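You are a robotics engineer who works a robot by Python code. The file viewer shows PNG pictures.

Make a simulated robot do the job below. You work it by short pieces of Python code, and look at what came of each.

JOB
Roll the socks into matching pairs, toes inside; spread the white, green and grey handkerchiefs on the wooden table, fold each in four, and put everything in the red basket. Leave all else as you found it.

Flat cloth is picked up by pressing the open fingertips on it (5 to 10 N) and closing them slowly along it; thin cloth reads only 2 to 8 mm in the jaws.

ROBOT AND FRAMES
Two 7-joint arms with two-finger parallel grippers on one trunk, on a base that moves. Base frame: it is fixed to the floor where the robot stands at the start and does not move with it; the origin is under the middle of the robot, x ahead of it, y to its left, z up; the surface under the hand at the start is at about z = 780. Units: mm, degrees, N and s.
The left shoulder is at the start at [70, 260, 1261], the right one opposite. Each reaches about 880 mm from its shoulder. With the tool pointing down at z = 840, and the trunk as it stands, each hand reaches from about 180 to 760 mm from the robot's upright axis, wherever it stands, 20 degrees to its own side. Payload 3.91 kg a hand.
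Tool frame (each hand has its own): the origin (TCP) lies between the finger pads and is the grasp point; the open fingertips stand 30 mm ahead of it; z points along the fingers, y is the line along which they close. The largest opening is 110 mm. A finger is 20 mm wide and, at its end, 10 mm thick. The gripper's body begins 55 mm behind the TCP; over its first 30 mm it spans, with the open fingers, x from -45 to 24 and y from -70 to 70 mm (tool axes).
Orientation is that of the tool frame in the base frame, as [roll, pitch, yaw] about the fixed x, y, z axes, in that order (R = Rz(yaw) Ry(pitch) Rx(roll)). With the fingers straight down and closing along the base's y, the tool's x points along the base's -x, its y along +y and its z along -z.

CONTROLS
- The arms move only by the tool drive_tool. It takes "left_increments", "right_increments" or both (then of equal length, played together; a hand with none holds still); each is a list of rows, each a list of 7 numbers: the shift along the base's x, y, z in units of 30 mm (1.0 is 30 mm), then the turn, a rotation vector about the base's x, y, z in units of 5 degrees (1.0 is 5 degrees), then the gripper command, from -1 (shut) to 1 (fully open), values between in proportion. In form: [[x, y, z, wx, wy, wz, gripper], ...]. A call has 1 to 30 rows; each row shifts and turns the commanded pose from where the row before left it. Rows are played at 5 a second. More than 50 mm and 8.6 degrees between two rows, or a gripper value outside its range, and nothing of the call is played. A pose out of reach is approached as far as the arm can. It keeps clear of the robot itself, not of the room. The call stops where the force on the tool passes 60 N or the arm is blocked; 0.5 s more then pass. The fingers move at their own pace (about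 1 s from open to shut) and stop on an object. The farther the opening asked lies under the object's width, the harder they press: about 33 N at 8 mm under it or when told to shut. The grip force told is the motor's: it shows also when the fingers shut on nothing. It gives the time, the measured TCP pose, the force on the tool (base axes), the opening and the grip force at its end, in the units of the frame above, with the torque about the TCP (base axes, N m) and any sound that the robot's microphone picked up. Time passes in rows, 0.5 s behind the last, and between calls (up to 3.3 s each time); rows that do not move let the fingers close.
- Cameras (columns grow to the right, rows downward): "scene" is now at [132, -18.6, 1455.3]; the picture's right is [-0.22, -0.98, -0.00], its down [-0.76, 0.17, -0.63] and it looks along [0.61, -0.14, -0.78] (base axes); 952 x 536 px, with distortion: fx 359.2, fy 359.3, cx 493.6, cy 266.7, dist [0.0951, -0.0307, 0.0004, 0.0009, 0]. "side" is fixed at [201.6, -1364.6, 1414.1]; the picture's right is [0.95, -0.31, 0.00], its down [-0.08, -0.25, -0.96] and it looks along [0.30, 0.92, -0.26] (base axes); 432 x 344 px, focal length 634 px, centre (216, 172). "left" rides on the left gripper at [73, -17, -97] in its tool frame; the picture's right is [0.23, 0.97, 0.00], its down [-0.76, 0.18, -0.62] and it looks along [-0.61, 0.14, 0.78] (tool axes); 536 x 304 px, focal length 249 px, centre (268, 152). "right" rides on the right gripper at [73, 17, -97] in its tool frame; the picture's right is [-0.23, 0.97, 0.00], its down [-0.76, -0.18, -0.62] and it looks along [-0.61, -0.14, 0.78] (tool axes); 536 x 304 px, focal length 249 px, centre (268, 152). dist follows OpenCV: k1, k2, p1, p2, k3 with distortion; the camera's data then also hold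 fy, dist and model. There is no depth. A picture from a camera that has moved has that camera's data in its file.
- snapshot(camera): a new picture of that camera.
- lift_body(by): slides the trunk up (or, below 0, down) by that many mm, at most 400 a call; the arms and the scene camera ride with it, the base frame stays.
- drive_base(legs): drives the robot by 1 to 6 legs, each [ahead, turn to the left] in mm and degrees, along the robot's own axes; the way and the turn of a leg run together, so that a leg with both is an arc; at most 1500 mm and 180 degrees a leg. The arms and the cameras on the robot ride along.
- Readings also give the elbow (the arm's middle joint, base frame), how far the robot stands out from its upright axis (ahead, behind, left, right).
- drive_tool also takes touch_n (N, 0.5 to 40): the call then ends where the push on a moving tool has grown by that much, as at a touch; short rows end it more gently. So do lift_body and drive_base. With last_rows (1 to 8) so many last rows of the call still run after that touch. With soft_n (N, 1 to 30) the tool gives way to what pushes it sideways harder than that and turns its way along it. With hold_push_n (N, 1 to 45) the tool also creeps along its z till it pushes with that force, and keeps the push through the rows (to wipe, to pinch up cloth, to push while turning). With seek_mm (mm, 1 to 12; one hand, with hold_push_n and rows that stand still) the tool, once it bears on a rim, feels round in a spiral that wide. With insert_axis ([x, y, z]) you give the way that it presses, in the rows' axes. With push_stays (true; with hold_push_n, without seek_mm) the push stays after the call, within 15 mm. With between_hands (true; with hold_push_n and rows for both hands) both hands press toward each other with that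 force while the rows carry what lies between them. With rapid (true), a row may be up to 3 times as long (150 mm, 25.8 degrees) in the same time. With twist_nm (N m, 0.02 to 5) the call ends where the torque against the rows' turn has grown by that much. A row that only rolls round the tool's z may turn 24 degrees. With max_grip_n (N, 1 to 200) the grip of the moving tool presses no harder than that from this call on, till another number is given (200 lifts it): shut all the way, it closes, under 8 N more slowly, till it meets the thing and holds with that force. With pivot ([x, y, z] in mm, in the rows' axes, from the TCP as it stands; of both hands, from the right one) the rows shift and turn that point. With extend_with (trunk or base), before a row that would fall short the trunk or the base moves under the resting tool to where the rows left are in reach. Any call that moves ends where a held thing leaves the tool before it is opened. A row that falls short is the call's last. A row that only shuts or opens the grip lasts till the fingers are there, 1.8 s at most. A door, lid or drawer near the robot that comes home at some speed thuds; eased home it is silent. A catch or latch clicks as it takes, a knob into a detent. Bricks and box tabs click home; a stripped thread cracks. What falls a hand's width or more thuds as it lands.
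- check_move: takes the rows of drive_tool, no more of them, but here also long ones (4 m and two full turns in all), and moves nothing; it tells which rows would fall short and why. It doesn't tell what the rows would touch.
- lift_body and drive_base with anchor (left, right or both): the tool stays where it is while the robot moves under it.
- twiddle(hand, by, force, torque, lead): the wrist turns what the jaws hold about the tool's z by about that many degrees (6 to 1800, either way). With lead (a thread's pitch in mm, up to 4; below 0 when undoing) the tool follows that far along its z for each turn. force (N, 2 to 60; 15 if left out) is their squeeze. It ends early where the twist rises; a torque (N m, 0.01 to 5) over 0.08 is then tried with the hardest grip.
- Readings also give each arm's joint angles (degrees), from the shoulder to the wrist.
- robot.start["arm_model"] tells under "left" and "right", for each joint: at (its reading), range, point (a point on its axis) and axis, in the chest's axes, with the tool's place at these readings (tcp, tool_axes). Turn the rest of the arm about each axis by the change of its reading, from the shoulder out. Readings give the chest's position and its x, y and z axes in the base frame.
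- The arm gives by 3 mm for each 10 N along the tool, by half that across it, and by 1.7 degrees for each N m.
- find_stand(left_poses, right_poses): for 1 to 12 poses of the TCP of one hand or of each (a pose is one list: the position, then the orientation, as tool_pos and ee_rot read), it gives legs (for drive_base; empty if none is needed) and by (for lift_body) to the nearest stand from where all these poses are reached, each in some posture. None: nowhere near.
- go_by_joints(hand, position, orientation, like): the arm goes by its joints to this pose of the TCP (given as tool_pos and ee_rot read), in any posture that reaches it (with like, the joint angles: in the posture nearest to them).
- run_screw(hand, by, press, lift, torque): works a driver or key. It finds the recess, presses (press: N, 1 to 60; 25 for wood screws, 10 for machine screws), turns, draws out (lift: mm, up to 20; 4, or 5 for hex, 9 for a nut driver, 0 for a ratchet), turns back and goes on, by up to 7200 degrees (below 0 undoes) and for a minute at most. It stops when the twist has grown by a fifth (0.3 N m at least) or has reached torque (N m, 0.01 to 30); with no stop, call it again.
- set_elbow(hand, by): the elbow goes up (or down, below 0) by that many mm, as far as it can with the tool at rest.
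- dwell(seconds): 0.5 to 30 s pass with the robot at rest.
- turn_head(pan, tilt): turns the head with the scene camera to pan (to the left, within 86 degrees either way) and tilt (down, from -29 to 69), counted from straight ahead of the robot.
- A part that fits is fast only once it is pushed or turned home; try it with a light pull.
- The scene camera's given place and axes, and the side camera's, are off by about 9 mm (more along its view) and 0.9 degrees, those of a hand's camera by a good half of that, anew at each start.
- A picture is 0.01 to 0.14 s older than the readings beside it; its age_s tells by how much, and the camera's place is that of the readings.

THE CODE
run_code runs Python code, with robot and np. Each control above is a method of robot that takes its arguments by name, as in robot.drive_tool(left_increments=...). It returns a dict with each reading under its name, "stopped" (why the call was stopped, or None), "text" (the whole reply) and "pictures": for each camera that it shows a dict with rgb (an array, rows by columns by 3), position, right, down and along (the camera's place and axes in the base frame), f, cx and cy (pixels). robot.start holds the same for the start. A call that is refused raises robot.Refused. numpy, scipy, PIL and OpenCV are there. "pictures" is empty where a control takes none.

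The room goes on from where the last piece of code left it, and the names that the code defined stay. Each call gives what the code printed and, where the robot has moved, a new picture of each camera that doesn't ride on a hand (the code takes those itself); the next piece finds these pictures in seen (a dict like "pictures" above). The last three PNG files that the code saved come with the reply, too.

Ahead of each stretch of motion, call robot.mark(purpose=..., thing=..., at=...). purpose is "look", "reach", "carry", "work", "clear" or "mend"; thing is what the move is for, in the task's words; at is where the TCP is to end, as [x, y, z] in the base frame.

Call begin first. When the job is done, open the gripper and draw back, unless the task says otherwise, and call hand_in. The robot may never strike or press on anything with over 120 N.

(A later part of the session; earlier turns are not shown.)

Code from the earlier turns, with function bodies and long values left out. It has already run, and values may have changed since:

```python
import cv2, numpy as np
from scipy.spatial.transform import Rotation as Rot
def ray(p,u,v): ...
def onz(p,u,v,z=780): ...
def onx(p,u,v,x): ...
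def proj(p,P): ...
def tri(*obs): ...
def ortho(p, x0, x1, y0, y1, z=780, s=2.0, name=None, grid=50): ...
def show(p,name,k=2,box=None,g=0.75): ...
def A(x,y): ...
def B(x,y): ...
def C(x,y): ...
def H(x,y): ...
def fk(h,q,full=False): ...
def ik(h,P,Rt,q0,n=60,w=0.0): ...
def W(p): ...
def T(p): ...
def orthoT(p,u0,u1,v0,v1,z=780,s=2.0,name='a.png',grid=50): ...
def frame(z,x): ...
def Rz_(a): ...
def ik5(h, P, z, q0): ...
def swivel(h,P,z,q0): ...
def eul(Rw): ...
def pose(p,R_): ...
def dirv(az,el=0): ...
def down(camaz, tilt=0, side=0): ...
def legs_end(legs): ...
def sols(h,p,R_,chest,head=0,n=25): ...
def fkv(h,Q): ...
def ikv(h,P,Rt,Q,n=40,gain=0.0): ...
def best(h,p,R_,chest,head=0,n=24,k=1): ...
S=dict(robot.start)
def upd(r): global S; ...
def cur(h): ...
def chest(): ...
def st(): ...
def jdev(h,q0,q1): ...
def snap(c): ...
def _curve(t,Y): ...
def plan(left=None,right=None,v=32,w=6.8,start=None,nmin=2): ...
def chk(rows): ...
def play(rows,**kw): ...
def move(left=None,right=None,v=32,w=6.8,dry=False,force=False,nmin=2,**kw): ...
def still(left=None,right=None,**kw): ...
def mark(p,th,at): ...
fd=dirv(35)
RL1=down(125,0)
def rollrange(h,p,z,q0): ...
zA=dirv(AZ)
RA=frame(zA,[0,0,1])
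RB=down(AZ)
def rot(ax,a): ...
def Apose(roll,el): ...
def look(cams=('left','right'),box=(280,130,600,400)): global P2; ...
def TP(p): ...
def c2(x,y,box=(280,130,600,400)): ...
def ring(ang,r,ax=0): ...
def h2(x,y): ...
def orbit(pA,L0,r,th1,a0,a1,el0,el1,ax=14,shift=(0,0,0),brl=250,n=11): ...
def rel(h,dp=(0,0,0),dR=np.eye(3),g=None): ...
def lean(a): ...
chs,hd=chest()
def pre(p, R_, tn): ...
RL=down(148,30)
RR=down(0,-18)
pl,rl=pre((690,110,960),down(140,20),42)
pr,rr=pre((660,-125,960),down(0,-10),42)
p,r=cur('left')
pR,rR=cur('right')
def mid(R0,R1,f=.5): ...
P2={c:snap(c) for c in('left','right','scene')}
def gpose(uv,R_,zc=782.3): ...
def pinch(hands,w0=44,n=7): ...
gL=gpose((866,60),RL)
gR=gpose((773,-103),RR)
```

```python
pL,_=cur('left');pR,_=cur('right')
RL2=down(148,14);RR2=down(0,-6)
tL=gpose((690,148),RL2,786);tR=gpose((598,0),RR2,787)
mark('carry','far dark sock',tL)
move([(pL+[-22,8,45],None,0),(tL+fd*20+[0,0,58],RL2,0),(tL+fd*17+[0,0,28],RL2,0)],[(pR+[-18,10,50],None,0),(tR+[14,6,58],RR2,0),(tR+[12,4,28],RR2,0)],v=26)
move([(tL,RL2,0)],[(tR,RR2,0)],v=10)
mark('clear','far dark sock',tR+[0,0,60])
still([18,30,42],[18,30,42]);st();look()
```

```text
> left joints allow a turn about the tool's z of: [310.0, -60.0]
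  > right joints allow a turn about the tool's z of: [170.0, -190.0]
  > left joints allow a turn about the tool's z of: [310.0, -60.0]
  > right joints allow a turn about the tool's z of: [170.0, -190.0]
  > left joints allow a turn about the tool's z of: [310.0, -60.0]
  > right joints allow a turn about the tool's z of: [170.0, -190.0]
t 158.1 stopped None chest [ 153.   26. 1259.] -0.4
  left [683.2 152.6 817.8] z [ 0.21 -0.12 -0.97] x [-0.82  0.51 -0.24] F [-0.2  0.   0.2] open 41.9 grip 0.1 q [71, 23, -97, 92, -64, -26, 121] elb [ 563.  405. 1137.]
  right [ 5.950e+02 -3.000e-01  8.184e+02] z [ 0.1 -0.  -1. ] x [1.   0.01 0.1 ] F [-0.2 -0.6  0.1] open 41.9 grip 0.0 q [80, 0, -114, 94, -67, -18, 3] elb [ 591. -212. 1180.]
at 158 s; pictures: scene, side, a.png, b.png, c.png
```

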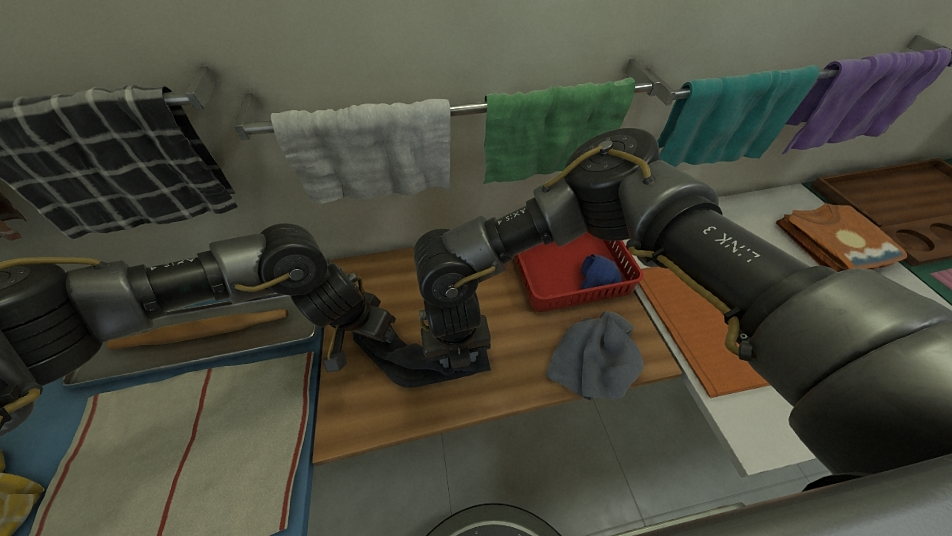

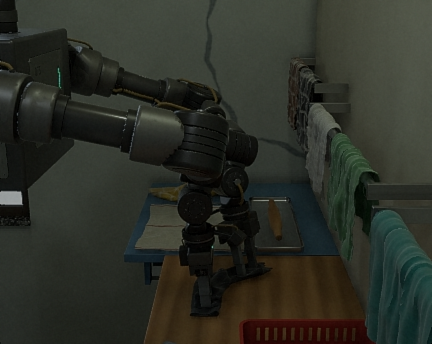

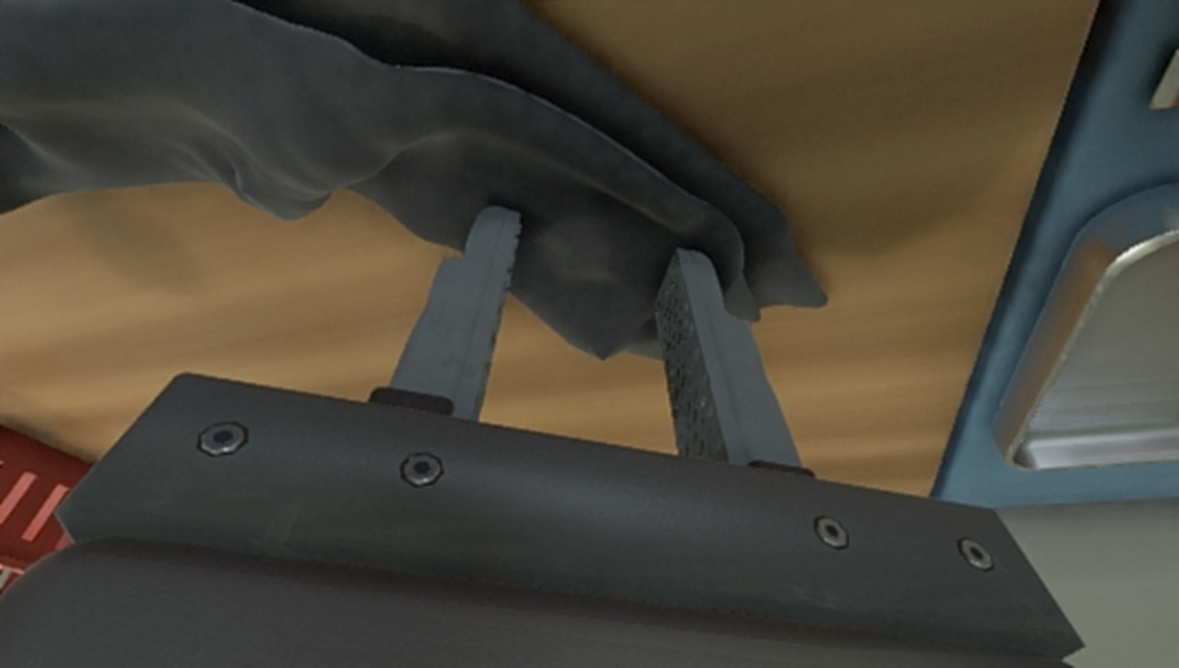

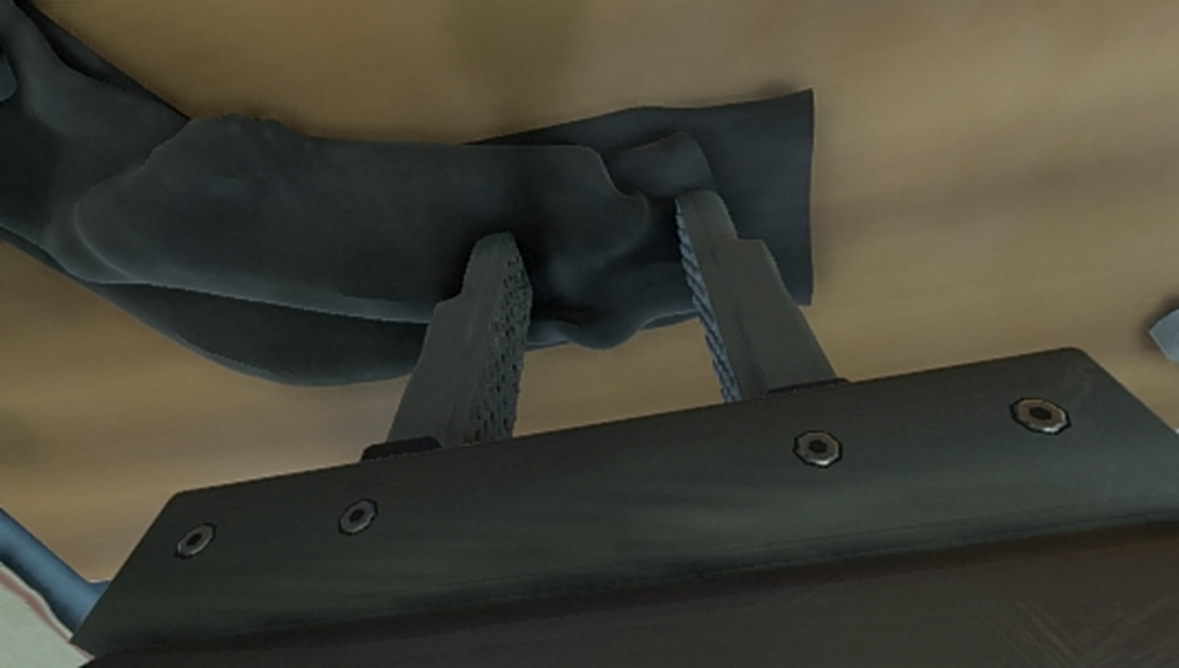

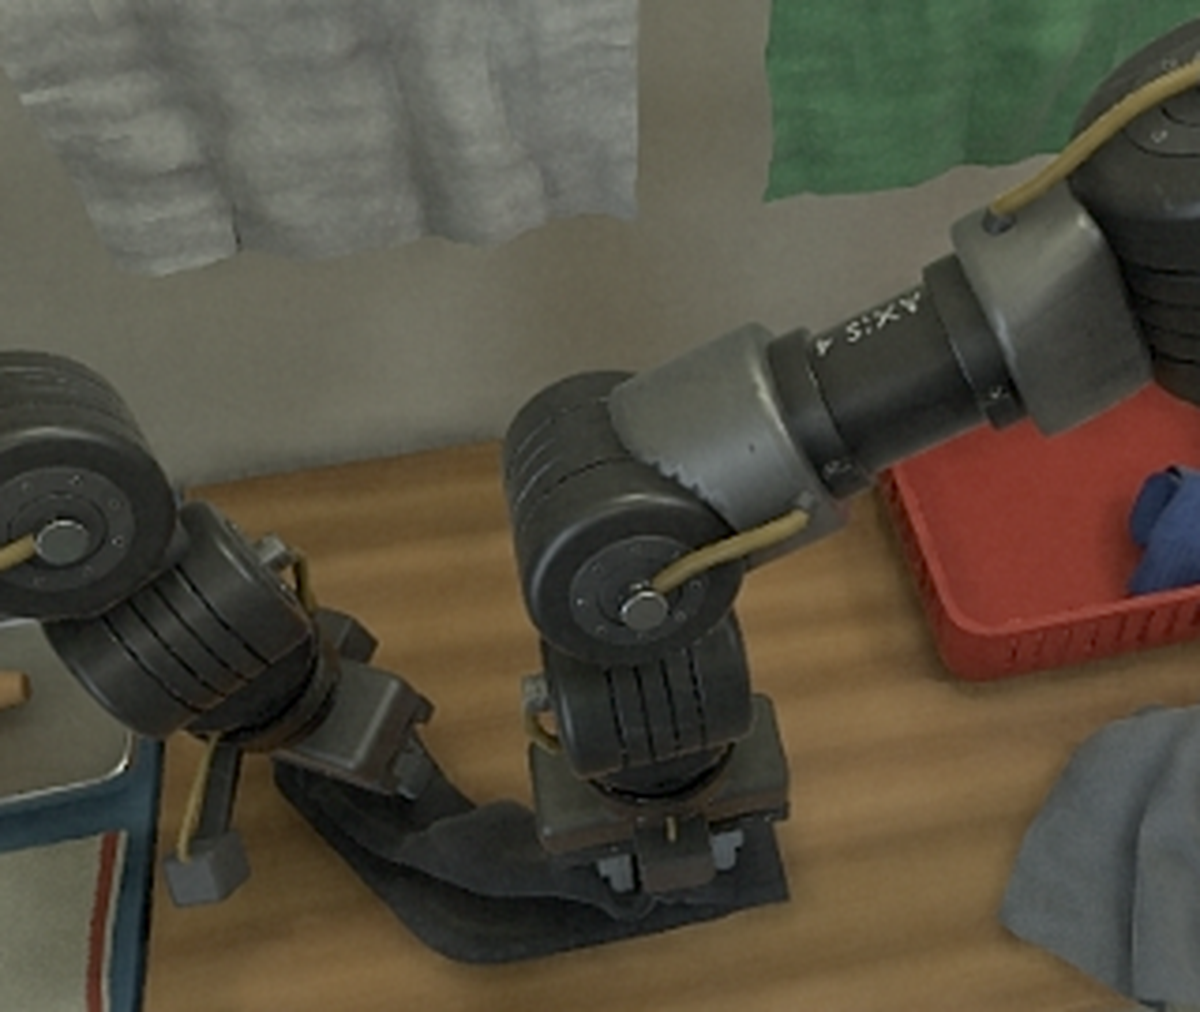

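```python
pL,_=cur('left');pR,_=cur('right')
M=np.array([615,50,1070.])
c=np.array([702,152,835.])
LL=[(pL+[0,0,18],None,42),(c+[-4,0,4],down(132,4),44),(c,RL1,44)]
RR_=[(pR+[0,-6,55],None,48),((590,-45,990),mid(RR2,RA),56),(M-zA*105,RA,64)]
mark('reach','dark socks',c)
move(LL,RR_);st();look()
orthoT(P2['left'],620,800,60,260,787,5,'b.png',grid=10)
```

```text
> left joints allow a turn about the tool's z of: [290.0, -80.0]
  > right joints allow a turn about the tool's z of: [290.0, -50.0]
t 162.4 stopped None chest [ 153.   26. 1258.] -0.4
  left [702.  151.1 835. ] z [-0. -0. -1.] x [-0.57  0.82  0.  ] F [-0.2  0.2  0.2] open 45.0 grip 0.1 q [77, 14, -100, 75, -74, -8, 97] elb [ 588.  344. 1170.]
  right [ 605.9  -54.9 1069.5] z [ 0.09  1.   -0.  ] x [0. 0. 1.] F [-0.7 -1.4 -0.9] open 64.5 grip 0.1 q [60, 52, -86, 118, 0, 20, -117] elb [ 444. -513. 1130.]
at 162 s; pictures: scene, side, a.png, c.png, b.png
```

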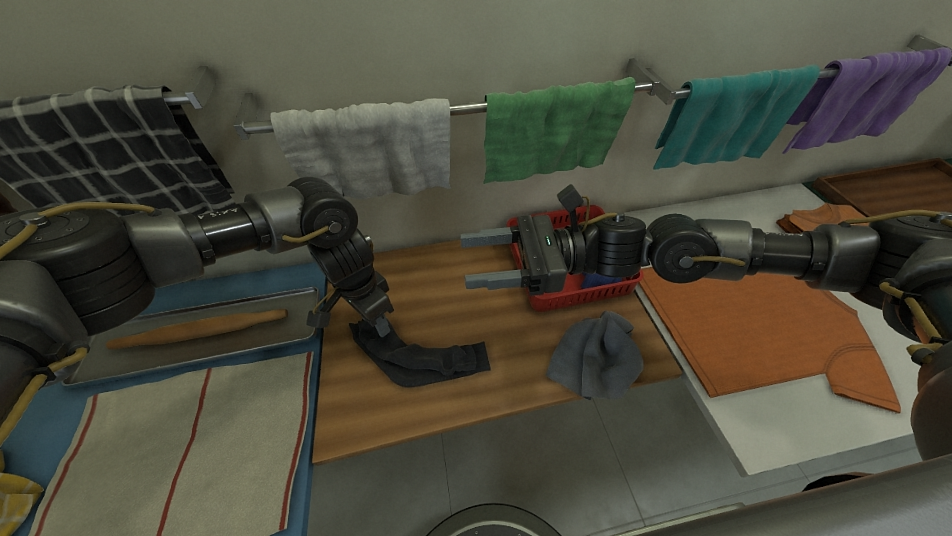

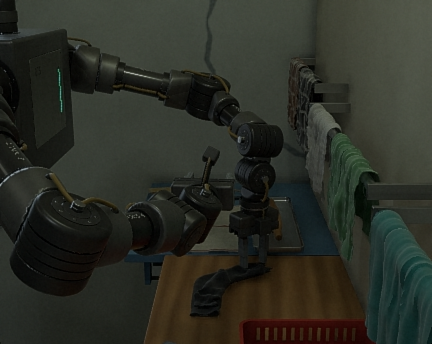

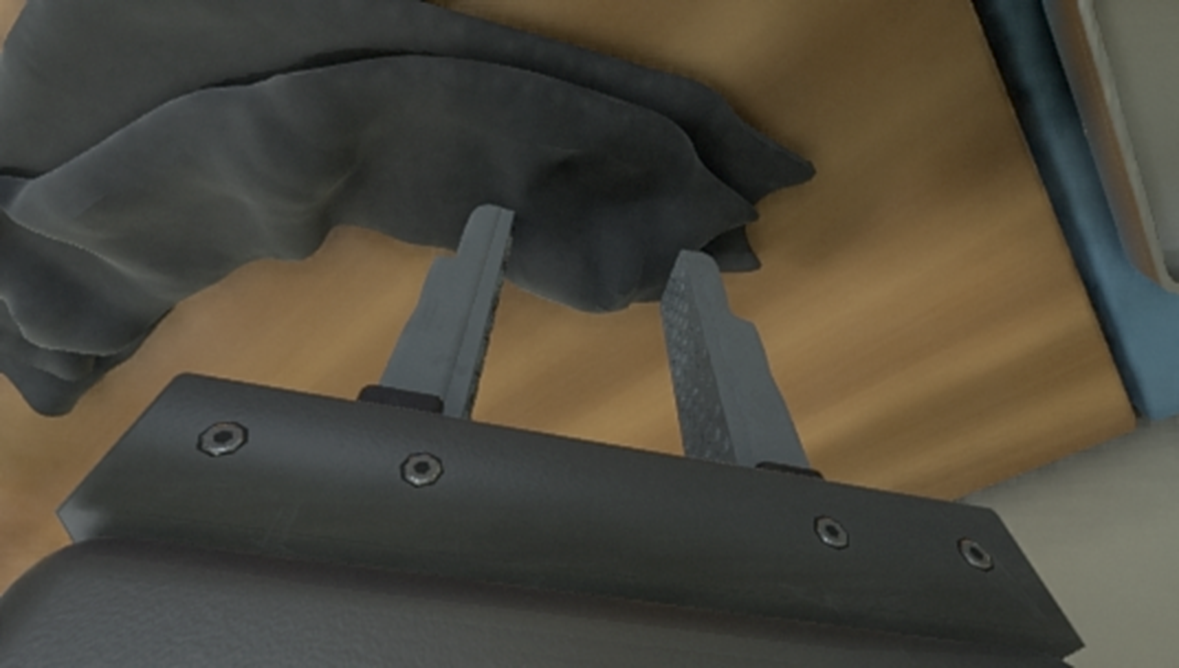

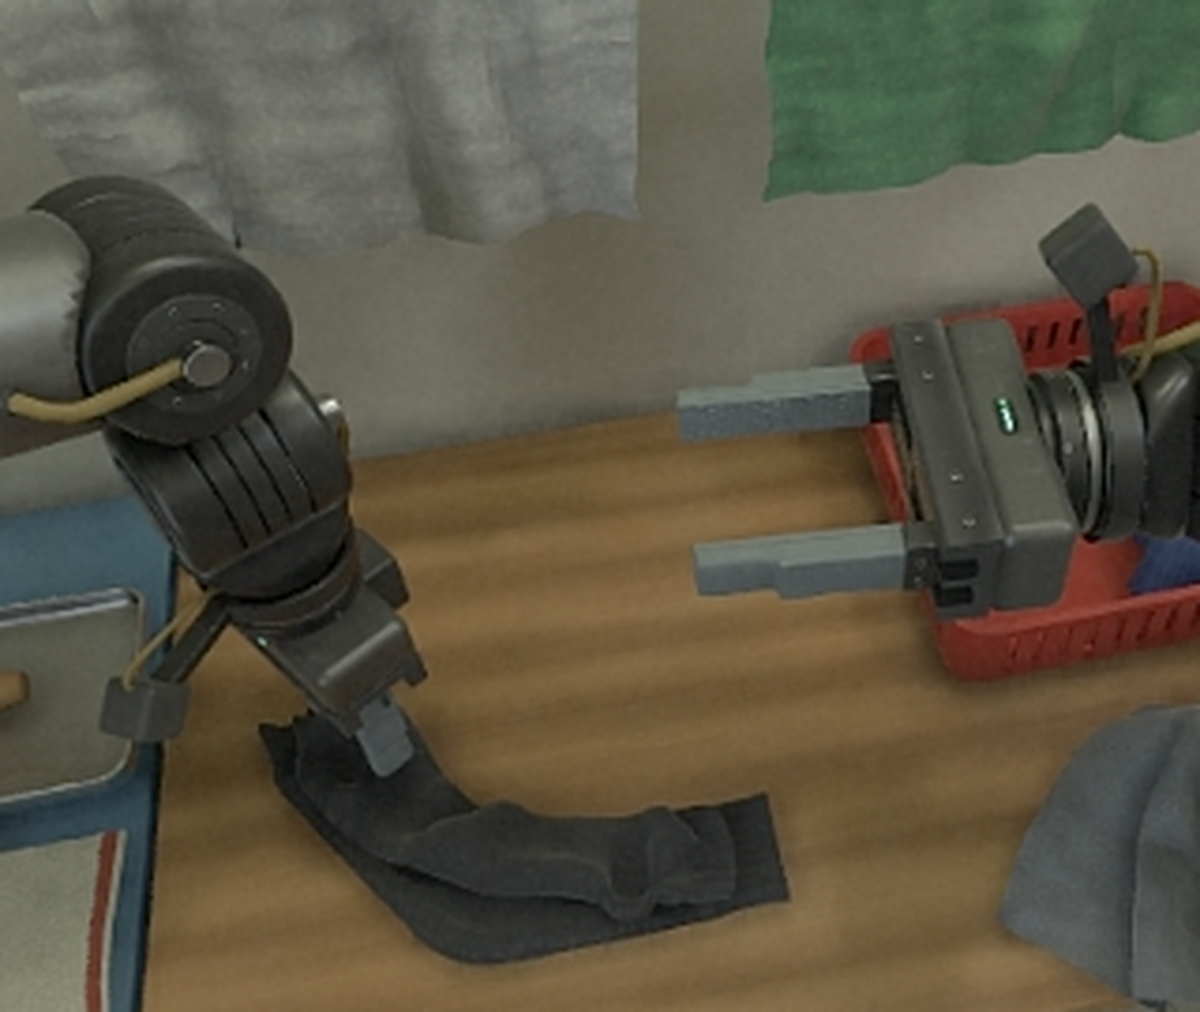

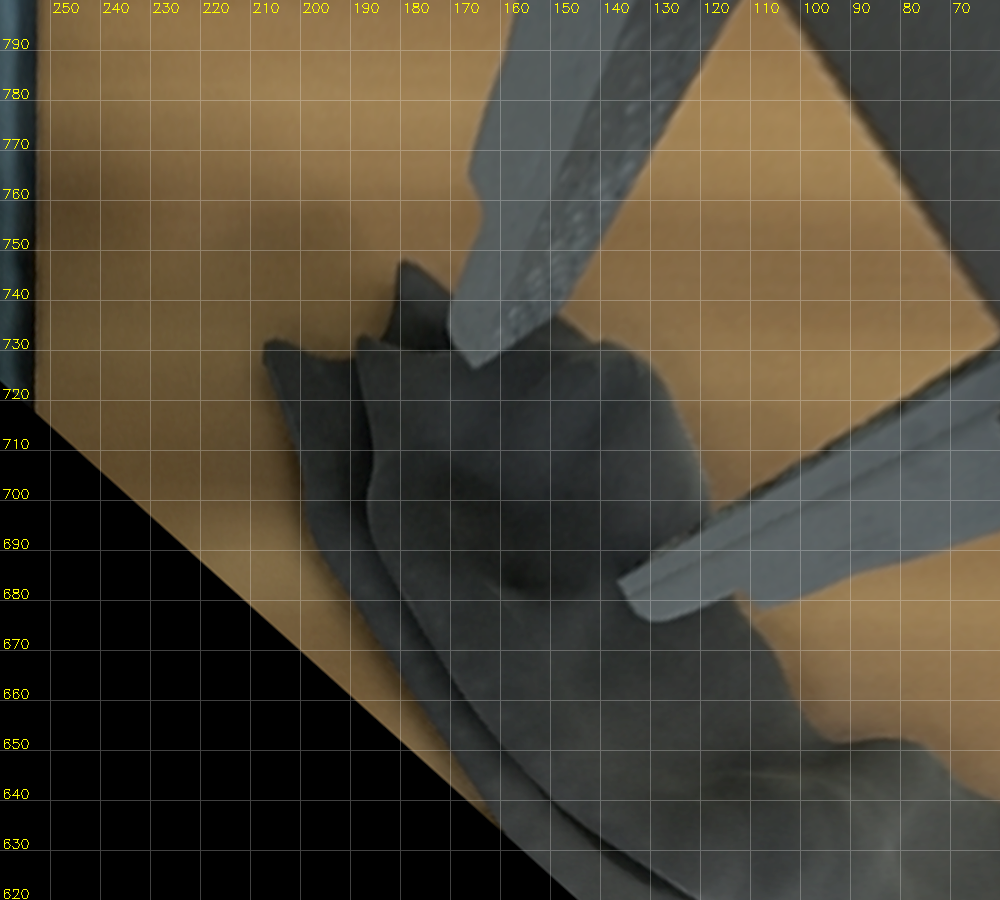

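```python
c=np.array([696,153,818.])
mark('reach','dark socks',c)
move([(c,RL1,42)],None,v=10)
mark('work','dark socks',c)
pinch(('left',),42,8);st()
mark('carry','dark socks',M+[0,0,47])
move([((670,135,900),None,0),((630,100,1030),down(105),0),(M+[0,0,47],RB,0)],None,v=26);st();look()
```

```text
> left joints allow a turn about the tool's z of: [290.0, -80.0]
  > left joints allow a turn about the tool's z of: [290.0, -80.0]
t 171.5 stopped None chest [ 152.   26. 1258.] -0.4
  left [696.3 152.8 814.1] z [ 0.  0. -1.] x [-0.57  0.82  0.  ] F [-2.   0.6  9.5] open 6.5 grip 14.1 q [75, 14, -101, 74, -72, -10, 96] elb [ 585.  344. 1156.]
  right [ 604.9  -55.1 1069.9] z [ 0.09  1.   -0.  ] x [0. 0. 1.] F [-0.4 -1.2 -0.7] open 64.5 grip 0.0 q [60, 52, -86, 118, 0, 20, -117] elb [ 444. -513. 1130.]
  > left joints allow a turn about the tool's z of: [280.0, -80.0]
t 174.6 stopped None chest [ 152.   26. 1259.] -0.4
  left [ 614.6   50.3 1113.8] z [ 0.  0. -1.] x [0.08 1.   0.  ] F [-0.1  0.1  0. ] open 6.2 grip 13.2 q [118, 4, -105, 104, -71, 24, 96] elb [ 563.  282. 1430.]
  right [ 605.6  -55.  1069.5] z [ 0.09  1.   -0.  ] x [0. 0. 1.] F [-0.4 -1.3 -0.8] open 64.5 grip 0.1 q [60, 52, -86, 118, 0, 20, -117] elb [ 444. -513. 1130.]
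at 175 s; pictures: scene, side, a.png, b.png, c.png
```

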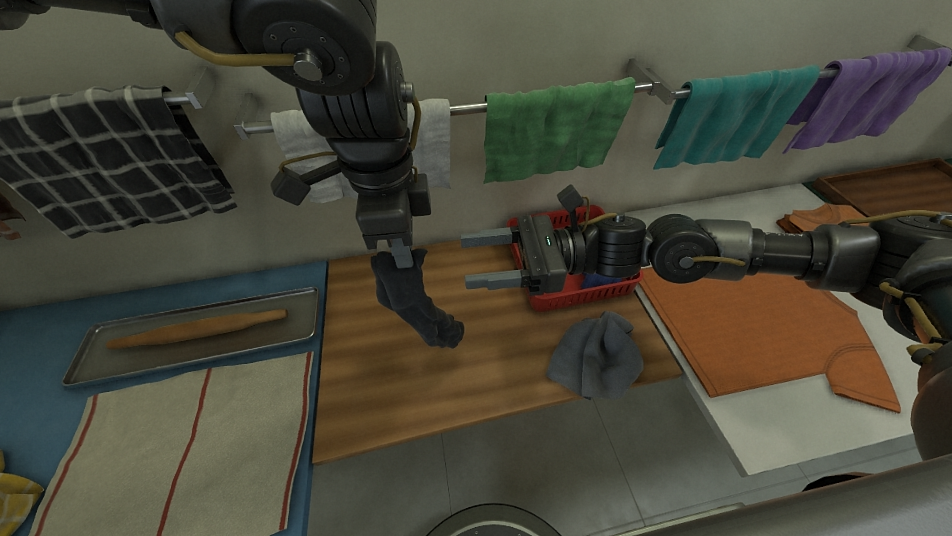

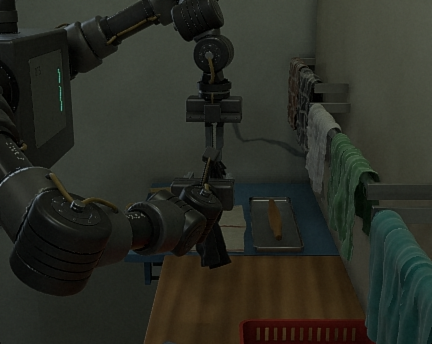

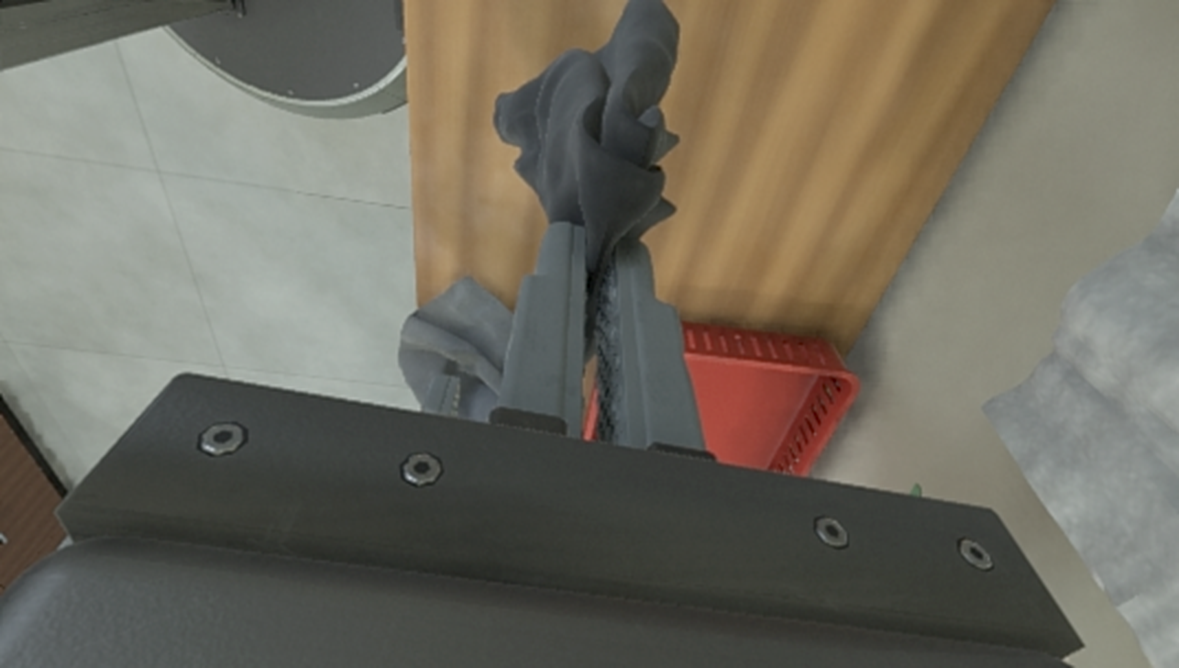

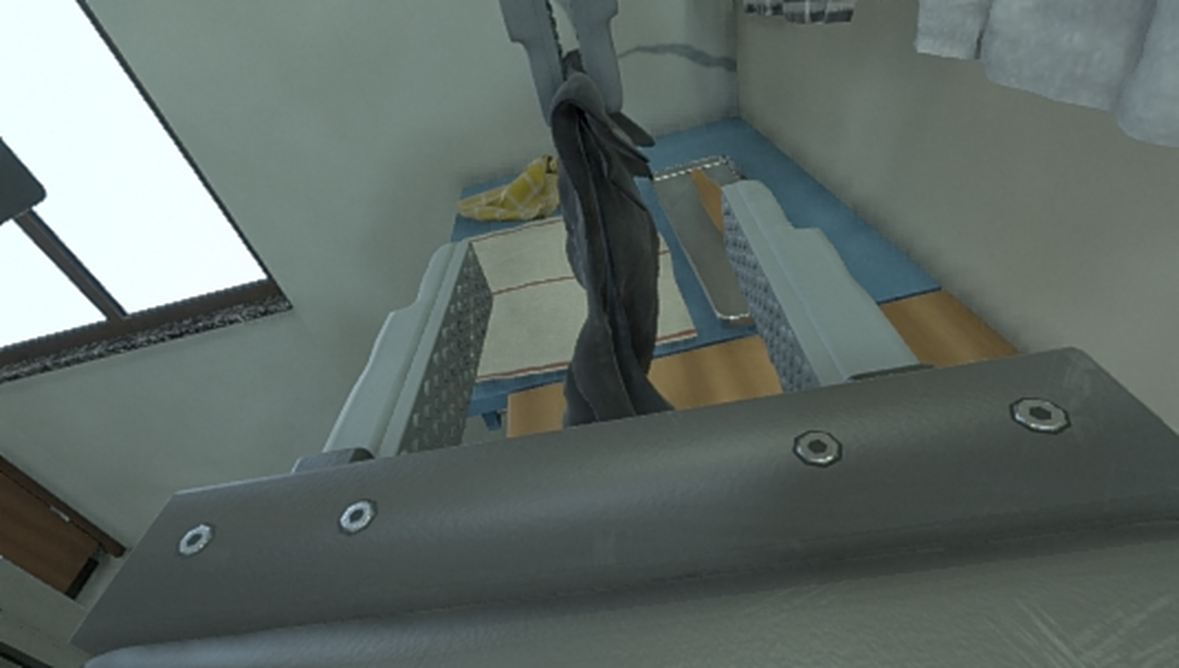

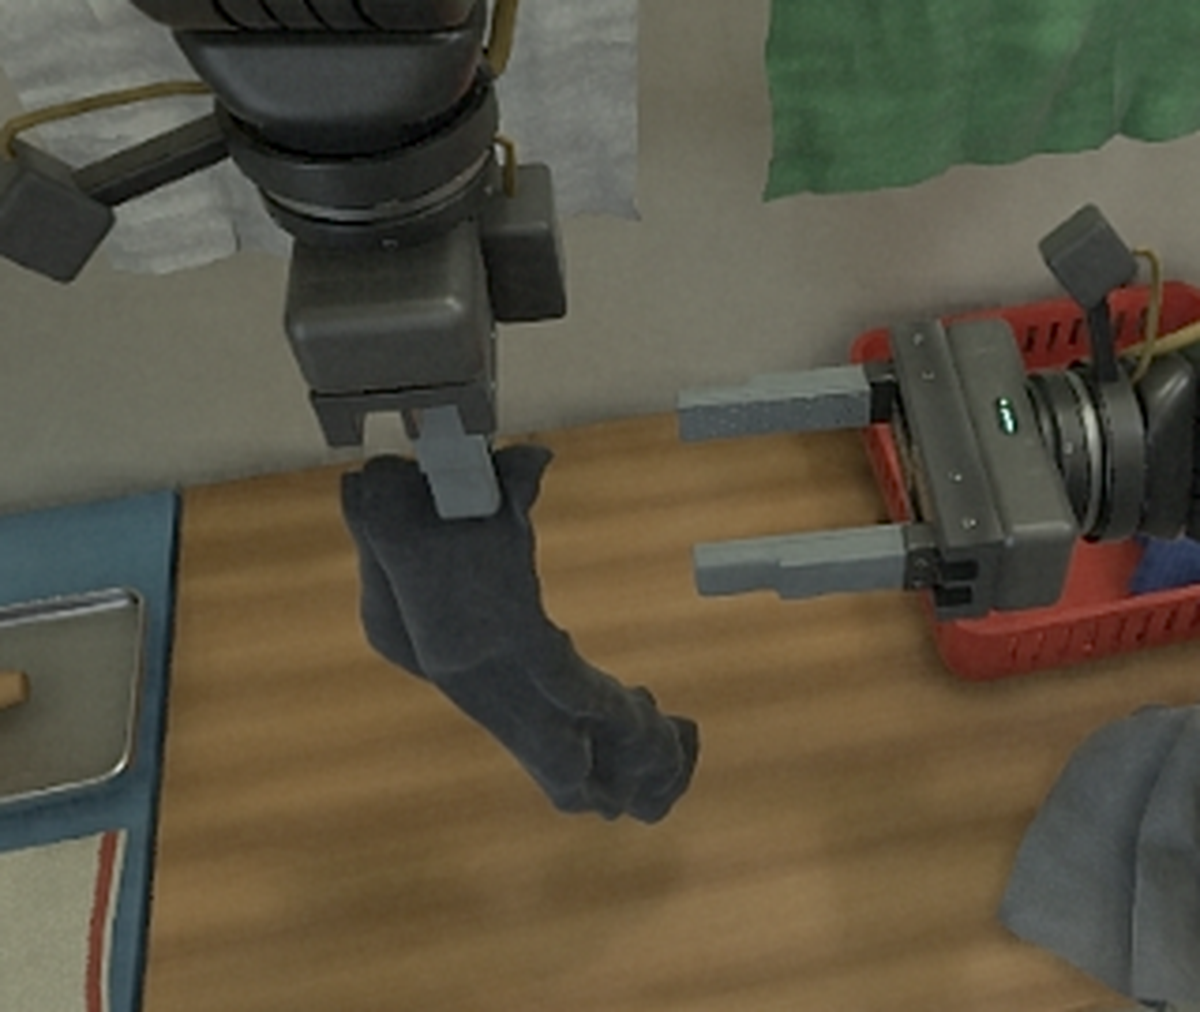

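```python
pB,_=cur('left')
tA=np.array([pB[0]+0.5,pB[1],pB[2]-43.5])-zA*9
mark('reach','dark socks',tA)
move(None,[(tA-zA*60+[2,0,0],RA,64),(tA,RA,64)],v=20)
still(None,[40,20,0,0]);st()
if S['right_opening']>4.5:
    pA=np.array([612,40,1096.])
    RC=frame(dirv(-95,15),[0,0,-1]);pre_=np.array([605,122,950.])
    mark('work','dark socks',pA)
    still([18,30],None)
    LL=[(pB+[0,14,34],RB,32),((600,150,1090),mid(RB,RC,.5),56),(pre_,RC,76)]
    RR_=[(tA,RA,0),((tA+pA)/2,Apose(70,10),0),(pA,Apose(180,12),0)]
    move(LL,RR_,w=7);st()
look()
```

```text
> right joints allow a turn about the tool's z of: [300.0, -60.0]
  > right joints allow a turn about the tool's z of: [300.0, -60.0]
t 177.9 stopped None chest [ 152.   26. 1259.] -0.4
  left [ 614.8   50.6 1113.5] z [ 0.  0. -1.] x [0.09 1.   0.  ] F [0.9 0.1 1.3] open 6.5 grip 13.4 q [118, 4, -105, 104, -71, 24, 95] elb [ 563.  282. 1430.]
  right [ 613.8   41.1 1070.6] z [ 0.08  1.   -0.  ] x [0. 0. 1.] F [-1.7 -1.5 -0.7] open 6.8 grip 22.6 q [60, 37, -85, 114, -2, 9, -117] elb [ 498. -441. 1102.]
  > left joints allow a turn about the tool's z of: [280.0, -80.0]
  > left joints allow a turn about the tool's z of: [260.0, -160.0]
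  > right joints allow a turn about the tool's z of: [120.0, -230.0]
t 184.9 stopped None chest [ 152.   26. 1259.] -0.4
  left [605.3 122.3 950.3] z [-0.09 -0.96  0.26] x [-0.03 -0.26 -0.97] F [ 0.1 -0.2  0.5] open 76.3 grip 0.1 q [48, 41, -94, 89, 18, 55, 60] elb [ 450.  510. 1053.]
  right [ 612.    40.9 1095.2] z [0.08 0.98 0.2 ] x [ 0.02  0.2  -0.98] F [-0.8 -1.7 -0.8] open 6.8 grip 23.7 q [44, 33, -64, 113, -10, 16, 56] elb [ 458. -421. 1028.]
at 185 s; pictures: scene, side, a.png, b.png, c.png
```

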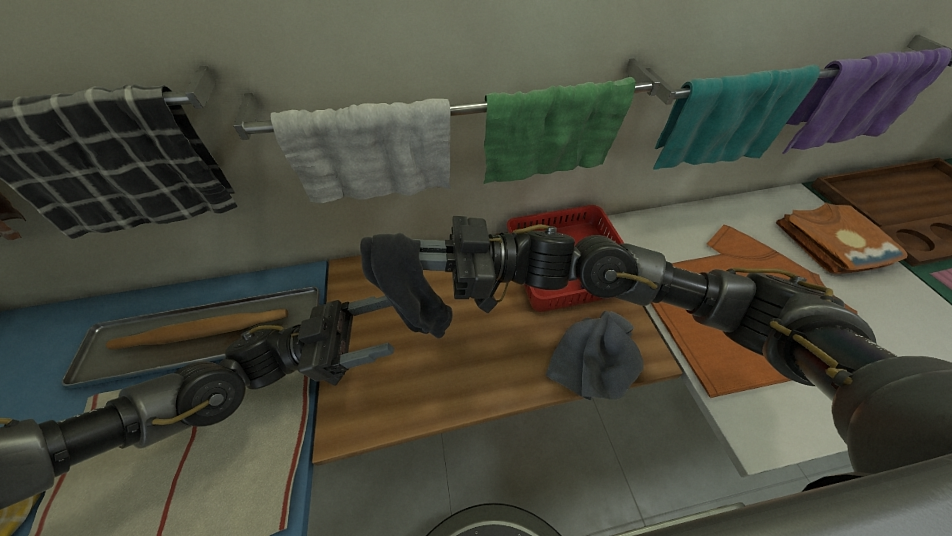

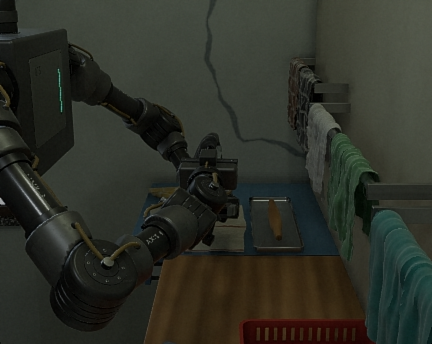

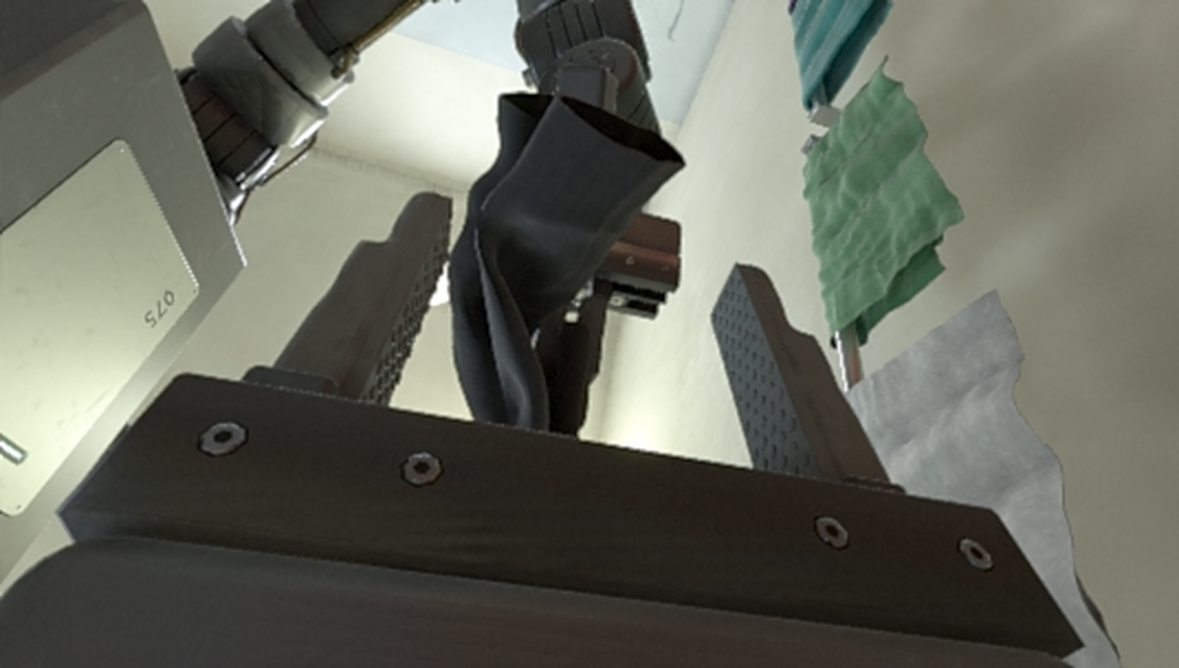

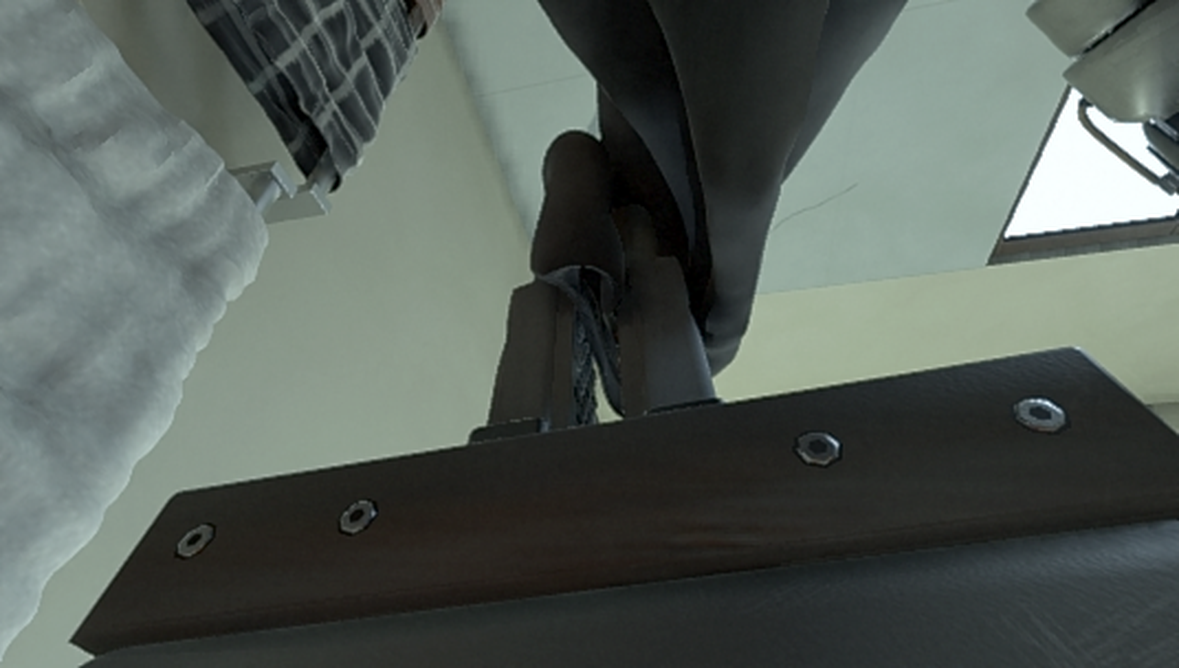

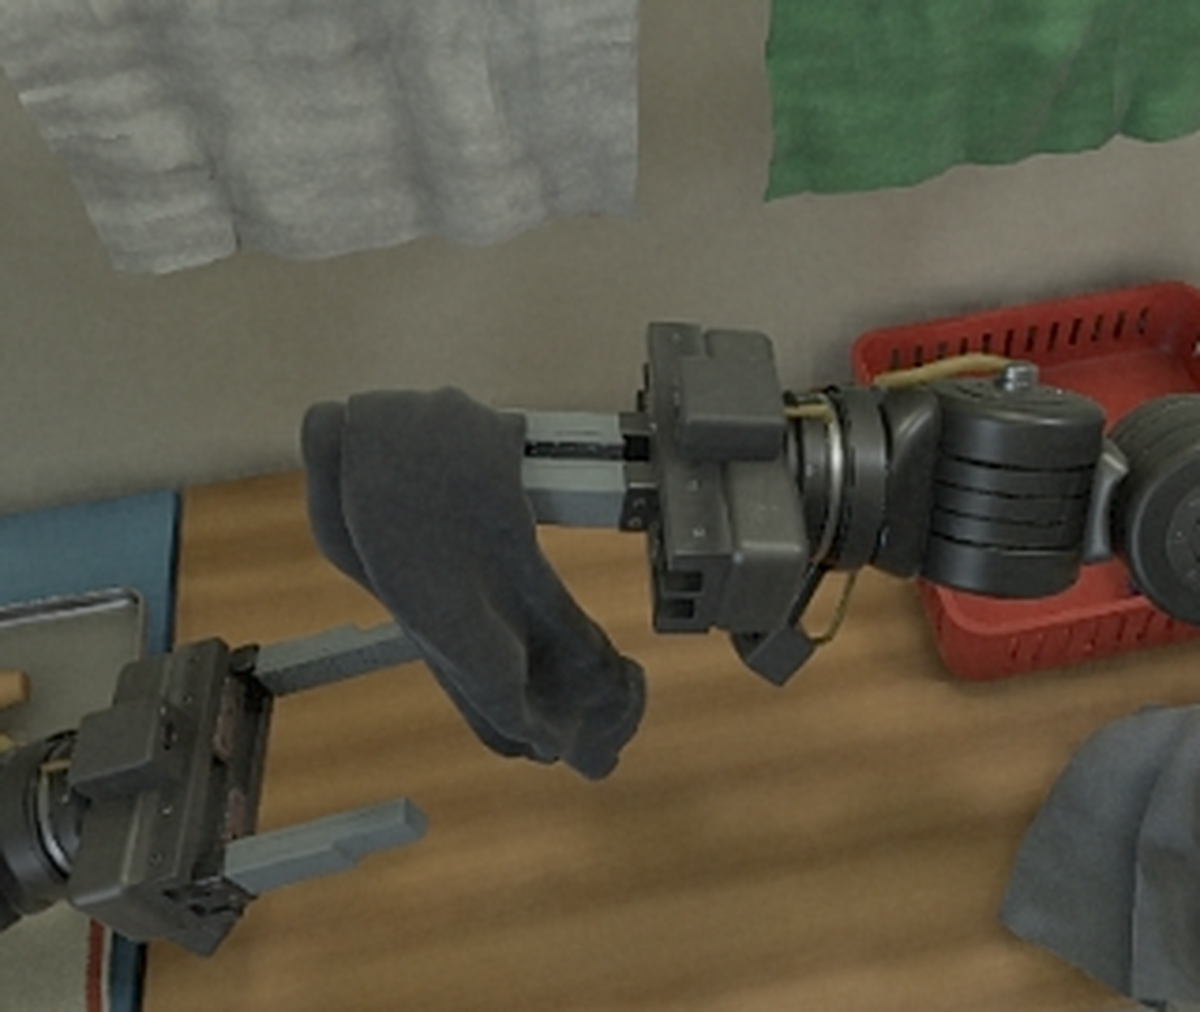

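```python
sc=TP(P2['scene']);lc=TP(P2['left']);sd=TP(P2['side'])
for a,b in[((597,778),(500,95)),((520,757),(555,95)),((550,762),(555,95)),((645,680),(685,163)),((640,690),(685,163))]:print(a,b,tri((sc,*c2(*a)),(lc,*h2(*b))))
show(P2['side'],'a.png',10,(170,180,260,280),g=.55);show(P2['scene'],'b.png',12,(380,270,470,350),g=.5)
for xy in[(555,95),(685,163),(500,95)]:
    o,r=ray(lc,*h2(*xy));print([(o+r*t).round() for t in(160,180,200,220)])
```

```text
(597, 778) (500, 95) (array([559.67978914,  29.7179459 , 957.92280303]), [3.0, 3.0])
(520, 757) (555, 95) (array([583.80790752,  60.44590449, 936.80880031]), [1.4, 1.4])
(550, 762) (555, 95) (array([579.88143092,  48.87979367, 941.34883952]), [2.2, 2.2])
(645, 680) (685, 163) (array([615.96059263,  12.1499022 , 961.01327429]), [19.3, 19.3])
(640, 690) (685, 163) (array([614.3760613 ,  15.45236543, 958.13994532]), [20.3, 20.3])
[array([583.,  60., 936.]), array([581.,  43., 946.]), array([580.,  26., 956.]), array([578.,   8., 966.])]
[array([622.,  65., 941.]), array([625.,  49., 952.]), array([628.,  32., 963.]), array([632.,  16., 974.])]
[array([569.,  64., 939.]), array([565.,  47., 949.]), array([562.,  30., 959.]), array([559.,  13., 970.])]
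at 185 s; pictures: a.png, b.png
```

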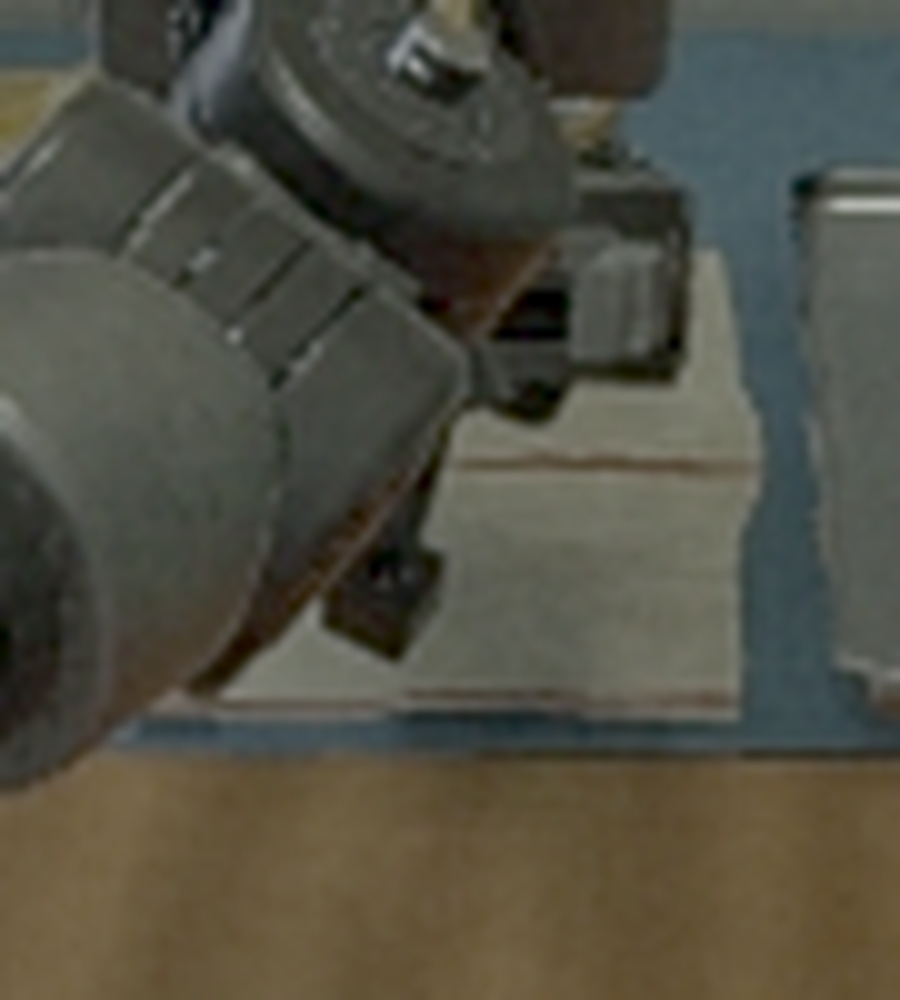

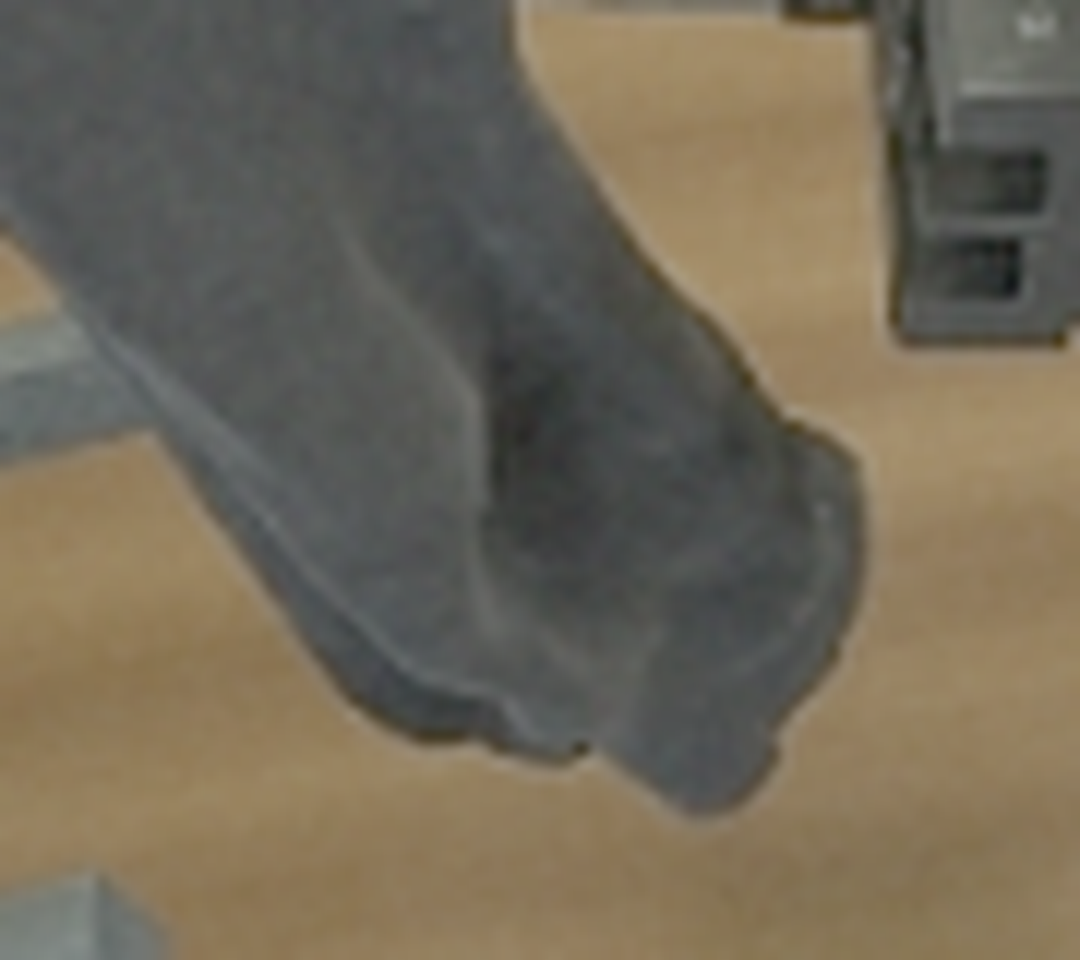

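```python
RC=frame(dirv(-54,15),[0,0,-1]);cu=np.array([593,29,979.])
mark('reach','dark socks',cu)
move([(cu-RC[:,2]*70,RC,90),(cu,RC,90)],None,v=18)
still([60,35,15,0,0],None);st();look()
```

```text
> left joints allow a turn about the tool's z of: [210.0, -140.0]
  > left joints allow a turn about the tool's z of: [210.0, -140.0]
t 189.6 stopped None chest [ 152.   26. 1259.] -0.4
  left [592.8  29.3 978.7] z [ 0.57 -0.78  0.26] x [ 0.15 -0.21 -0.97] F [ 0.1 -0.3 -0.1] open 4.0 grip 32.6 q [32, 32, -90, 112, 39, 3, 31] elb [402. 460. 973.]
  right [ 612.    40.9 1095.2] z [0.08 0.98 0.2 ] x [ 0.02  0.2  -0.98] F [-0.7 -1.4 -1.1] open 6.8 grip 23.1 q [44, 33, -64, 113, -10, 16, 56] elb [ 458. -421. 1029.]
at 190 s; pictures: scene, side, a.png, b.png, c.png
```

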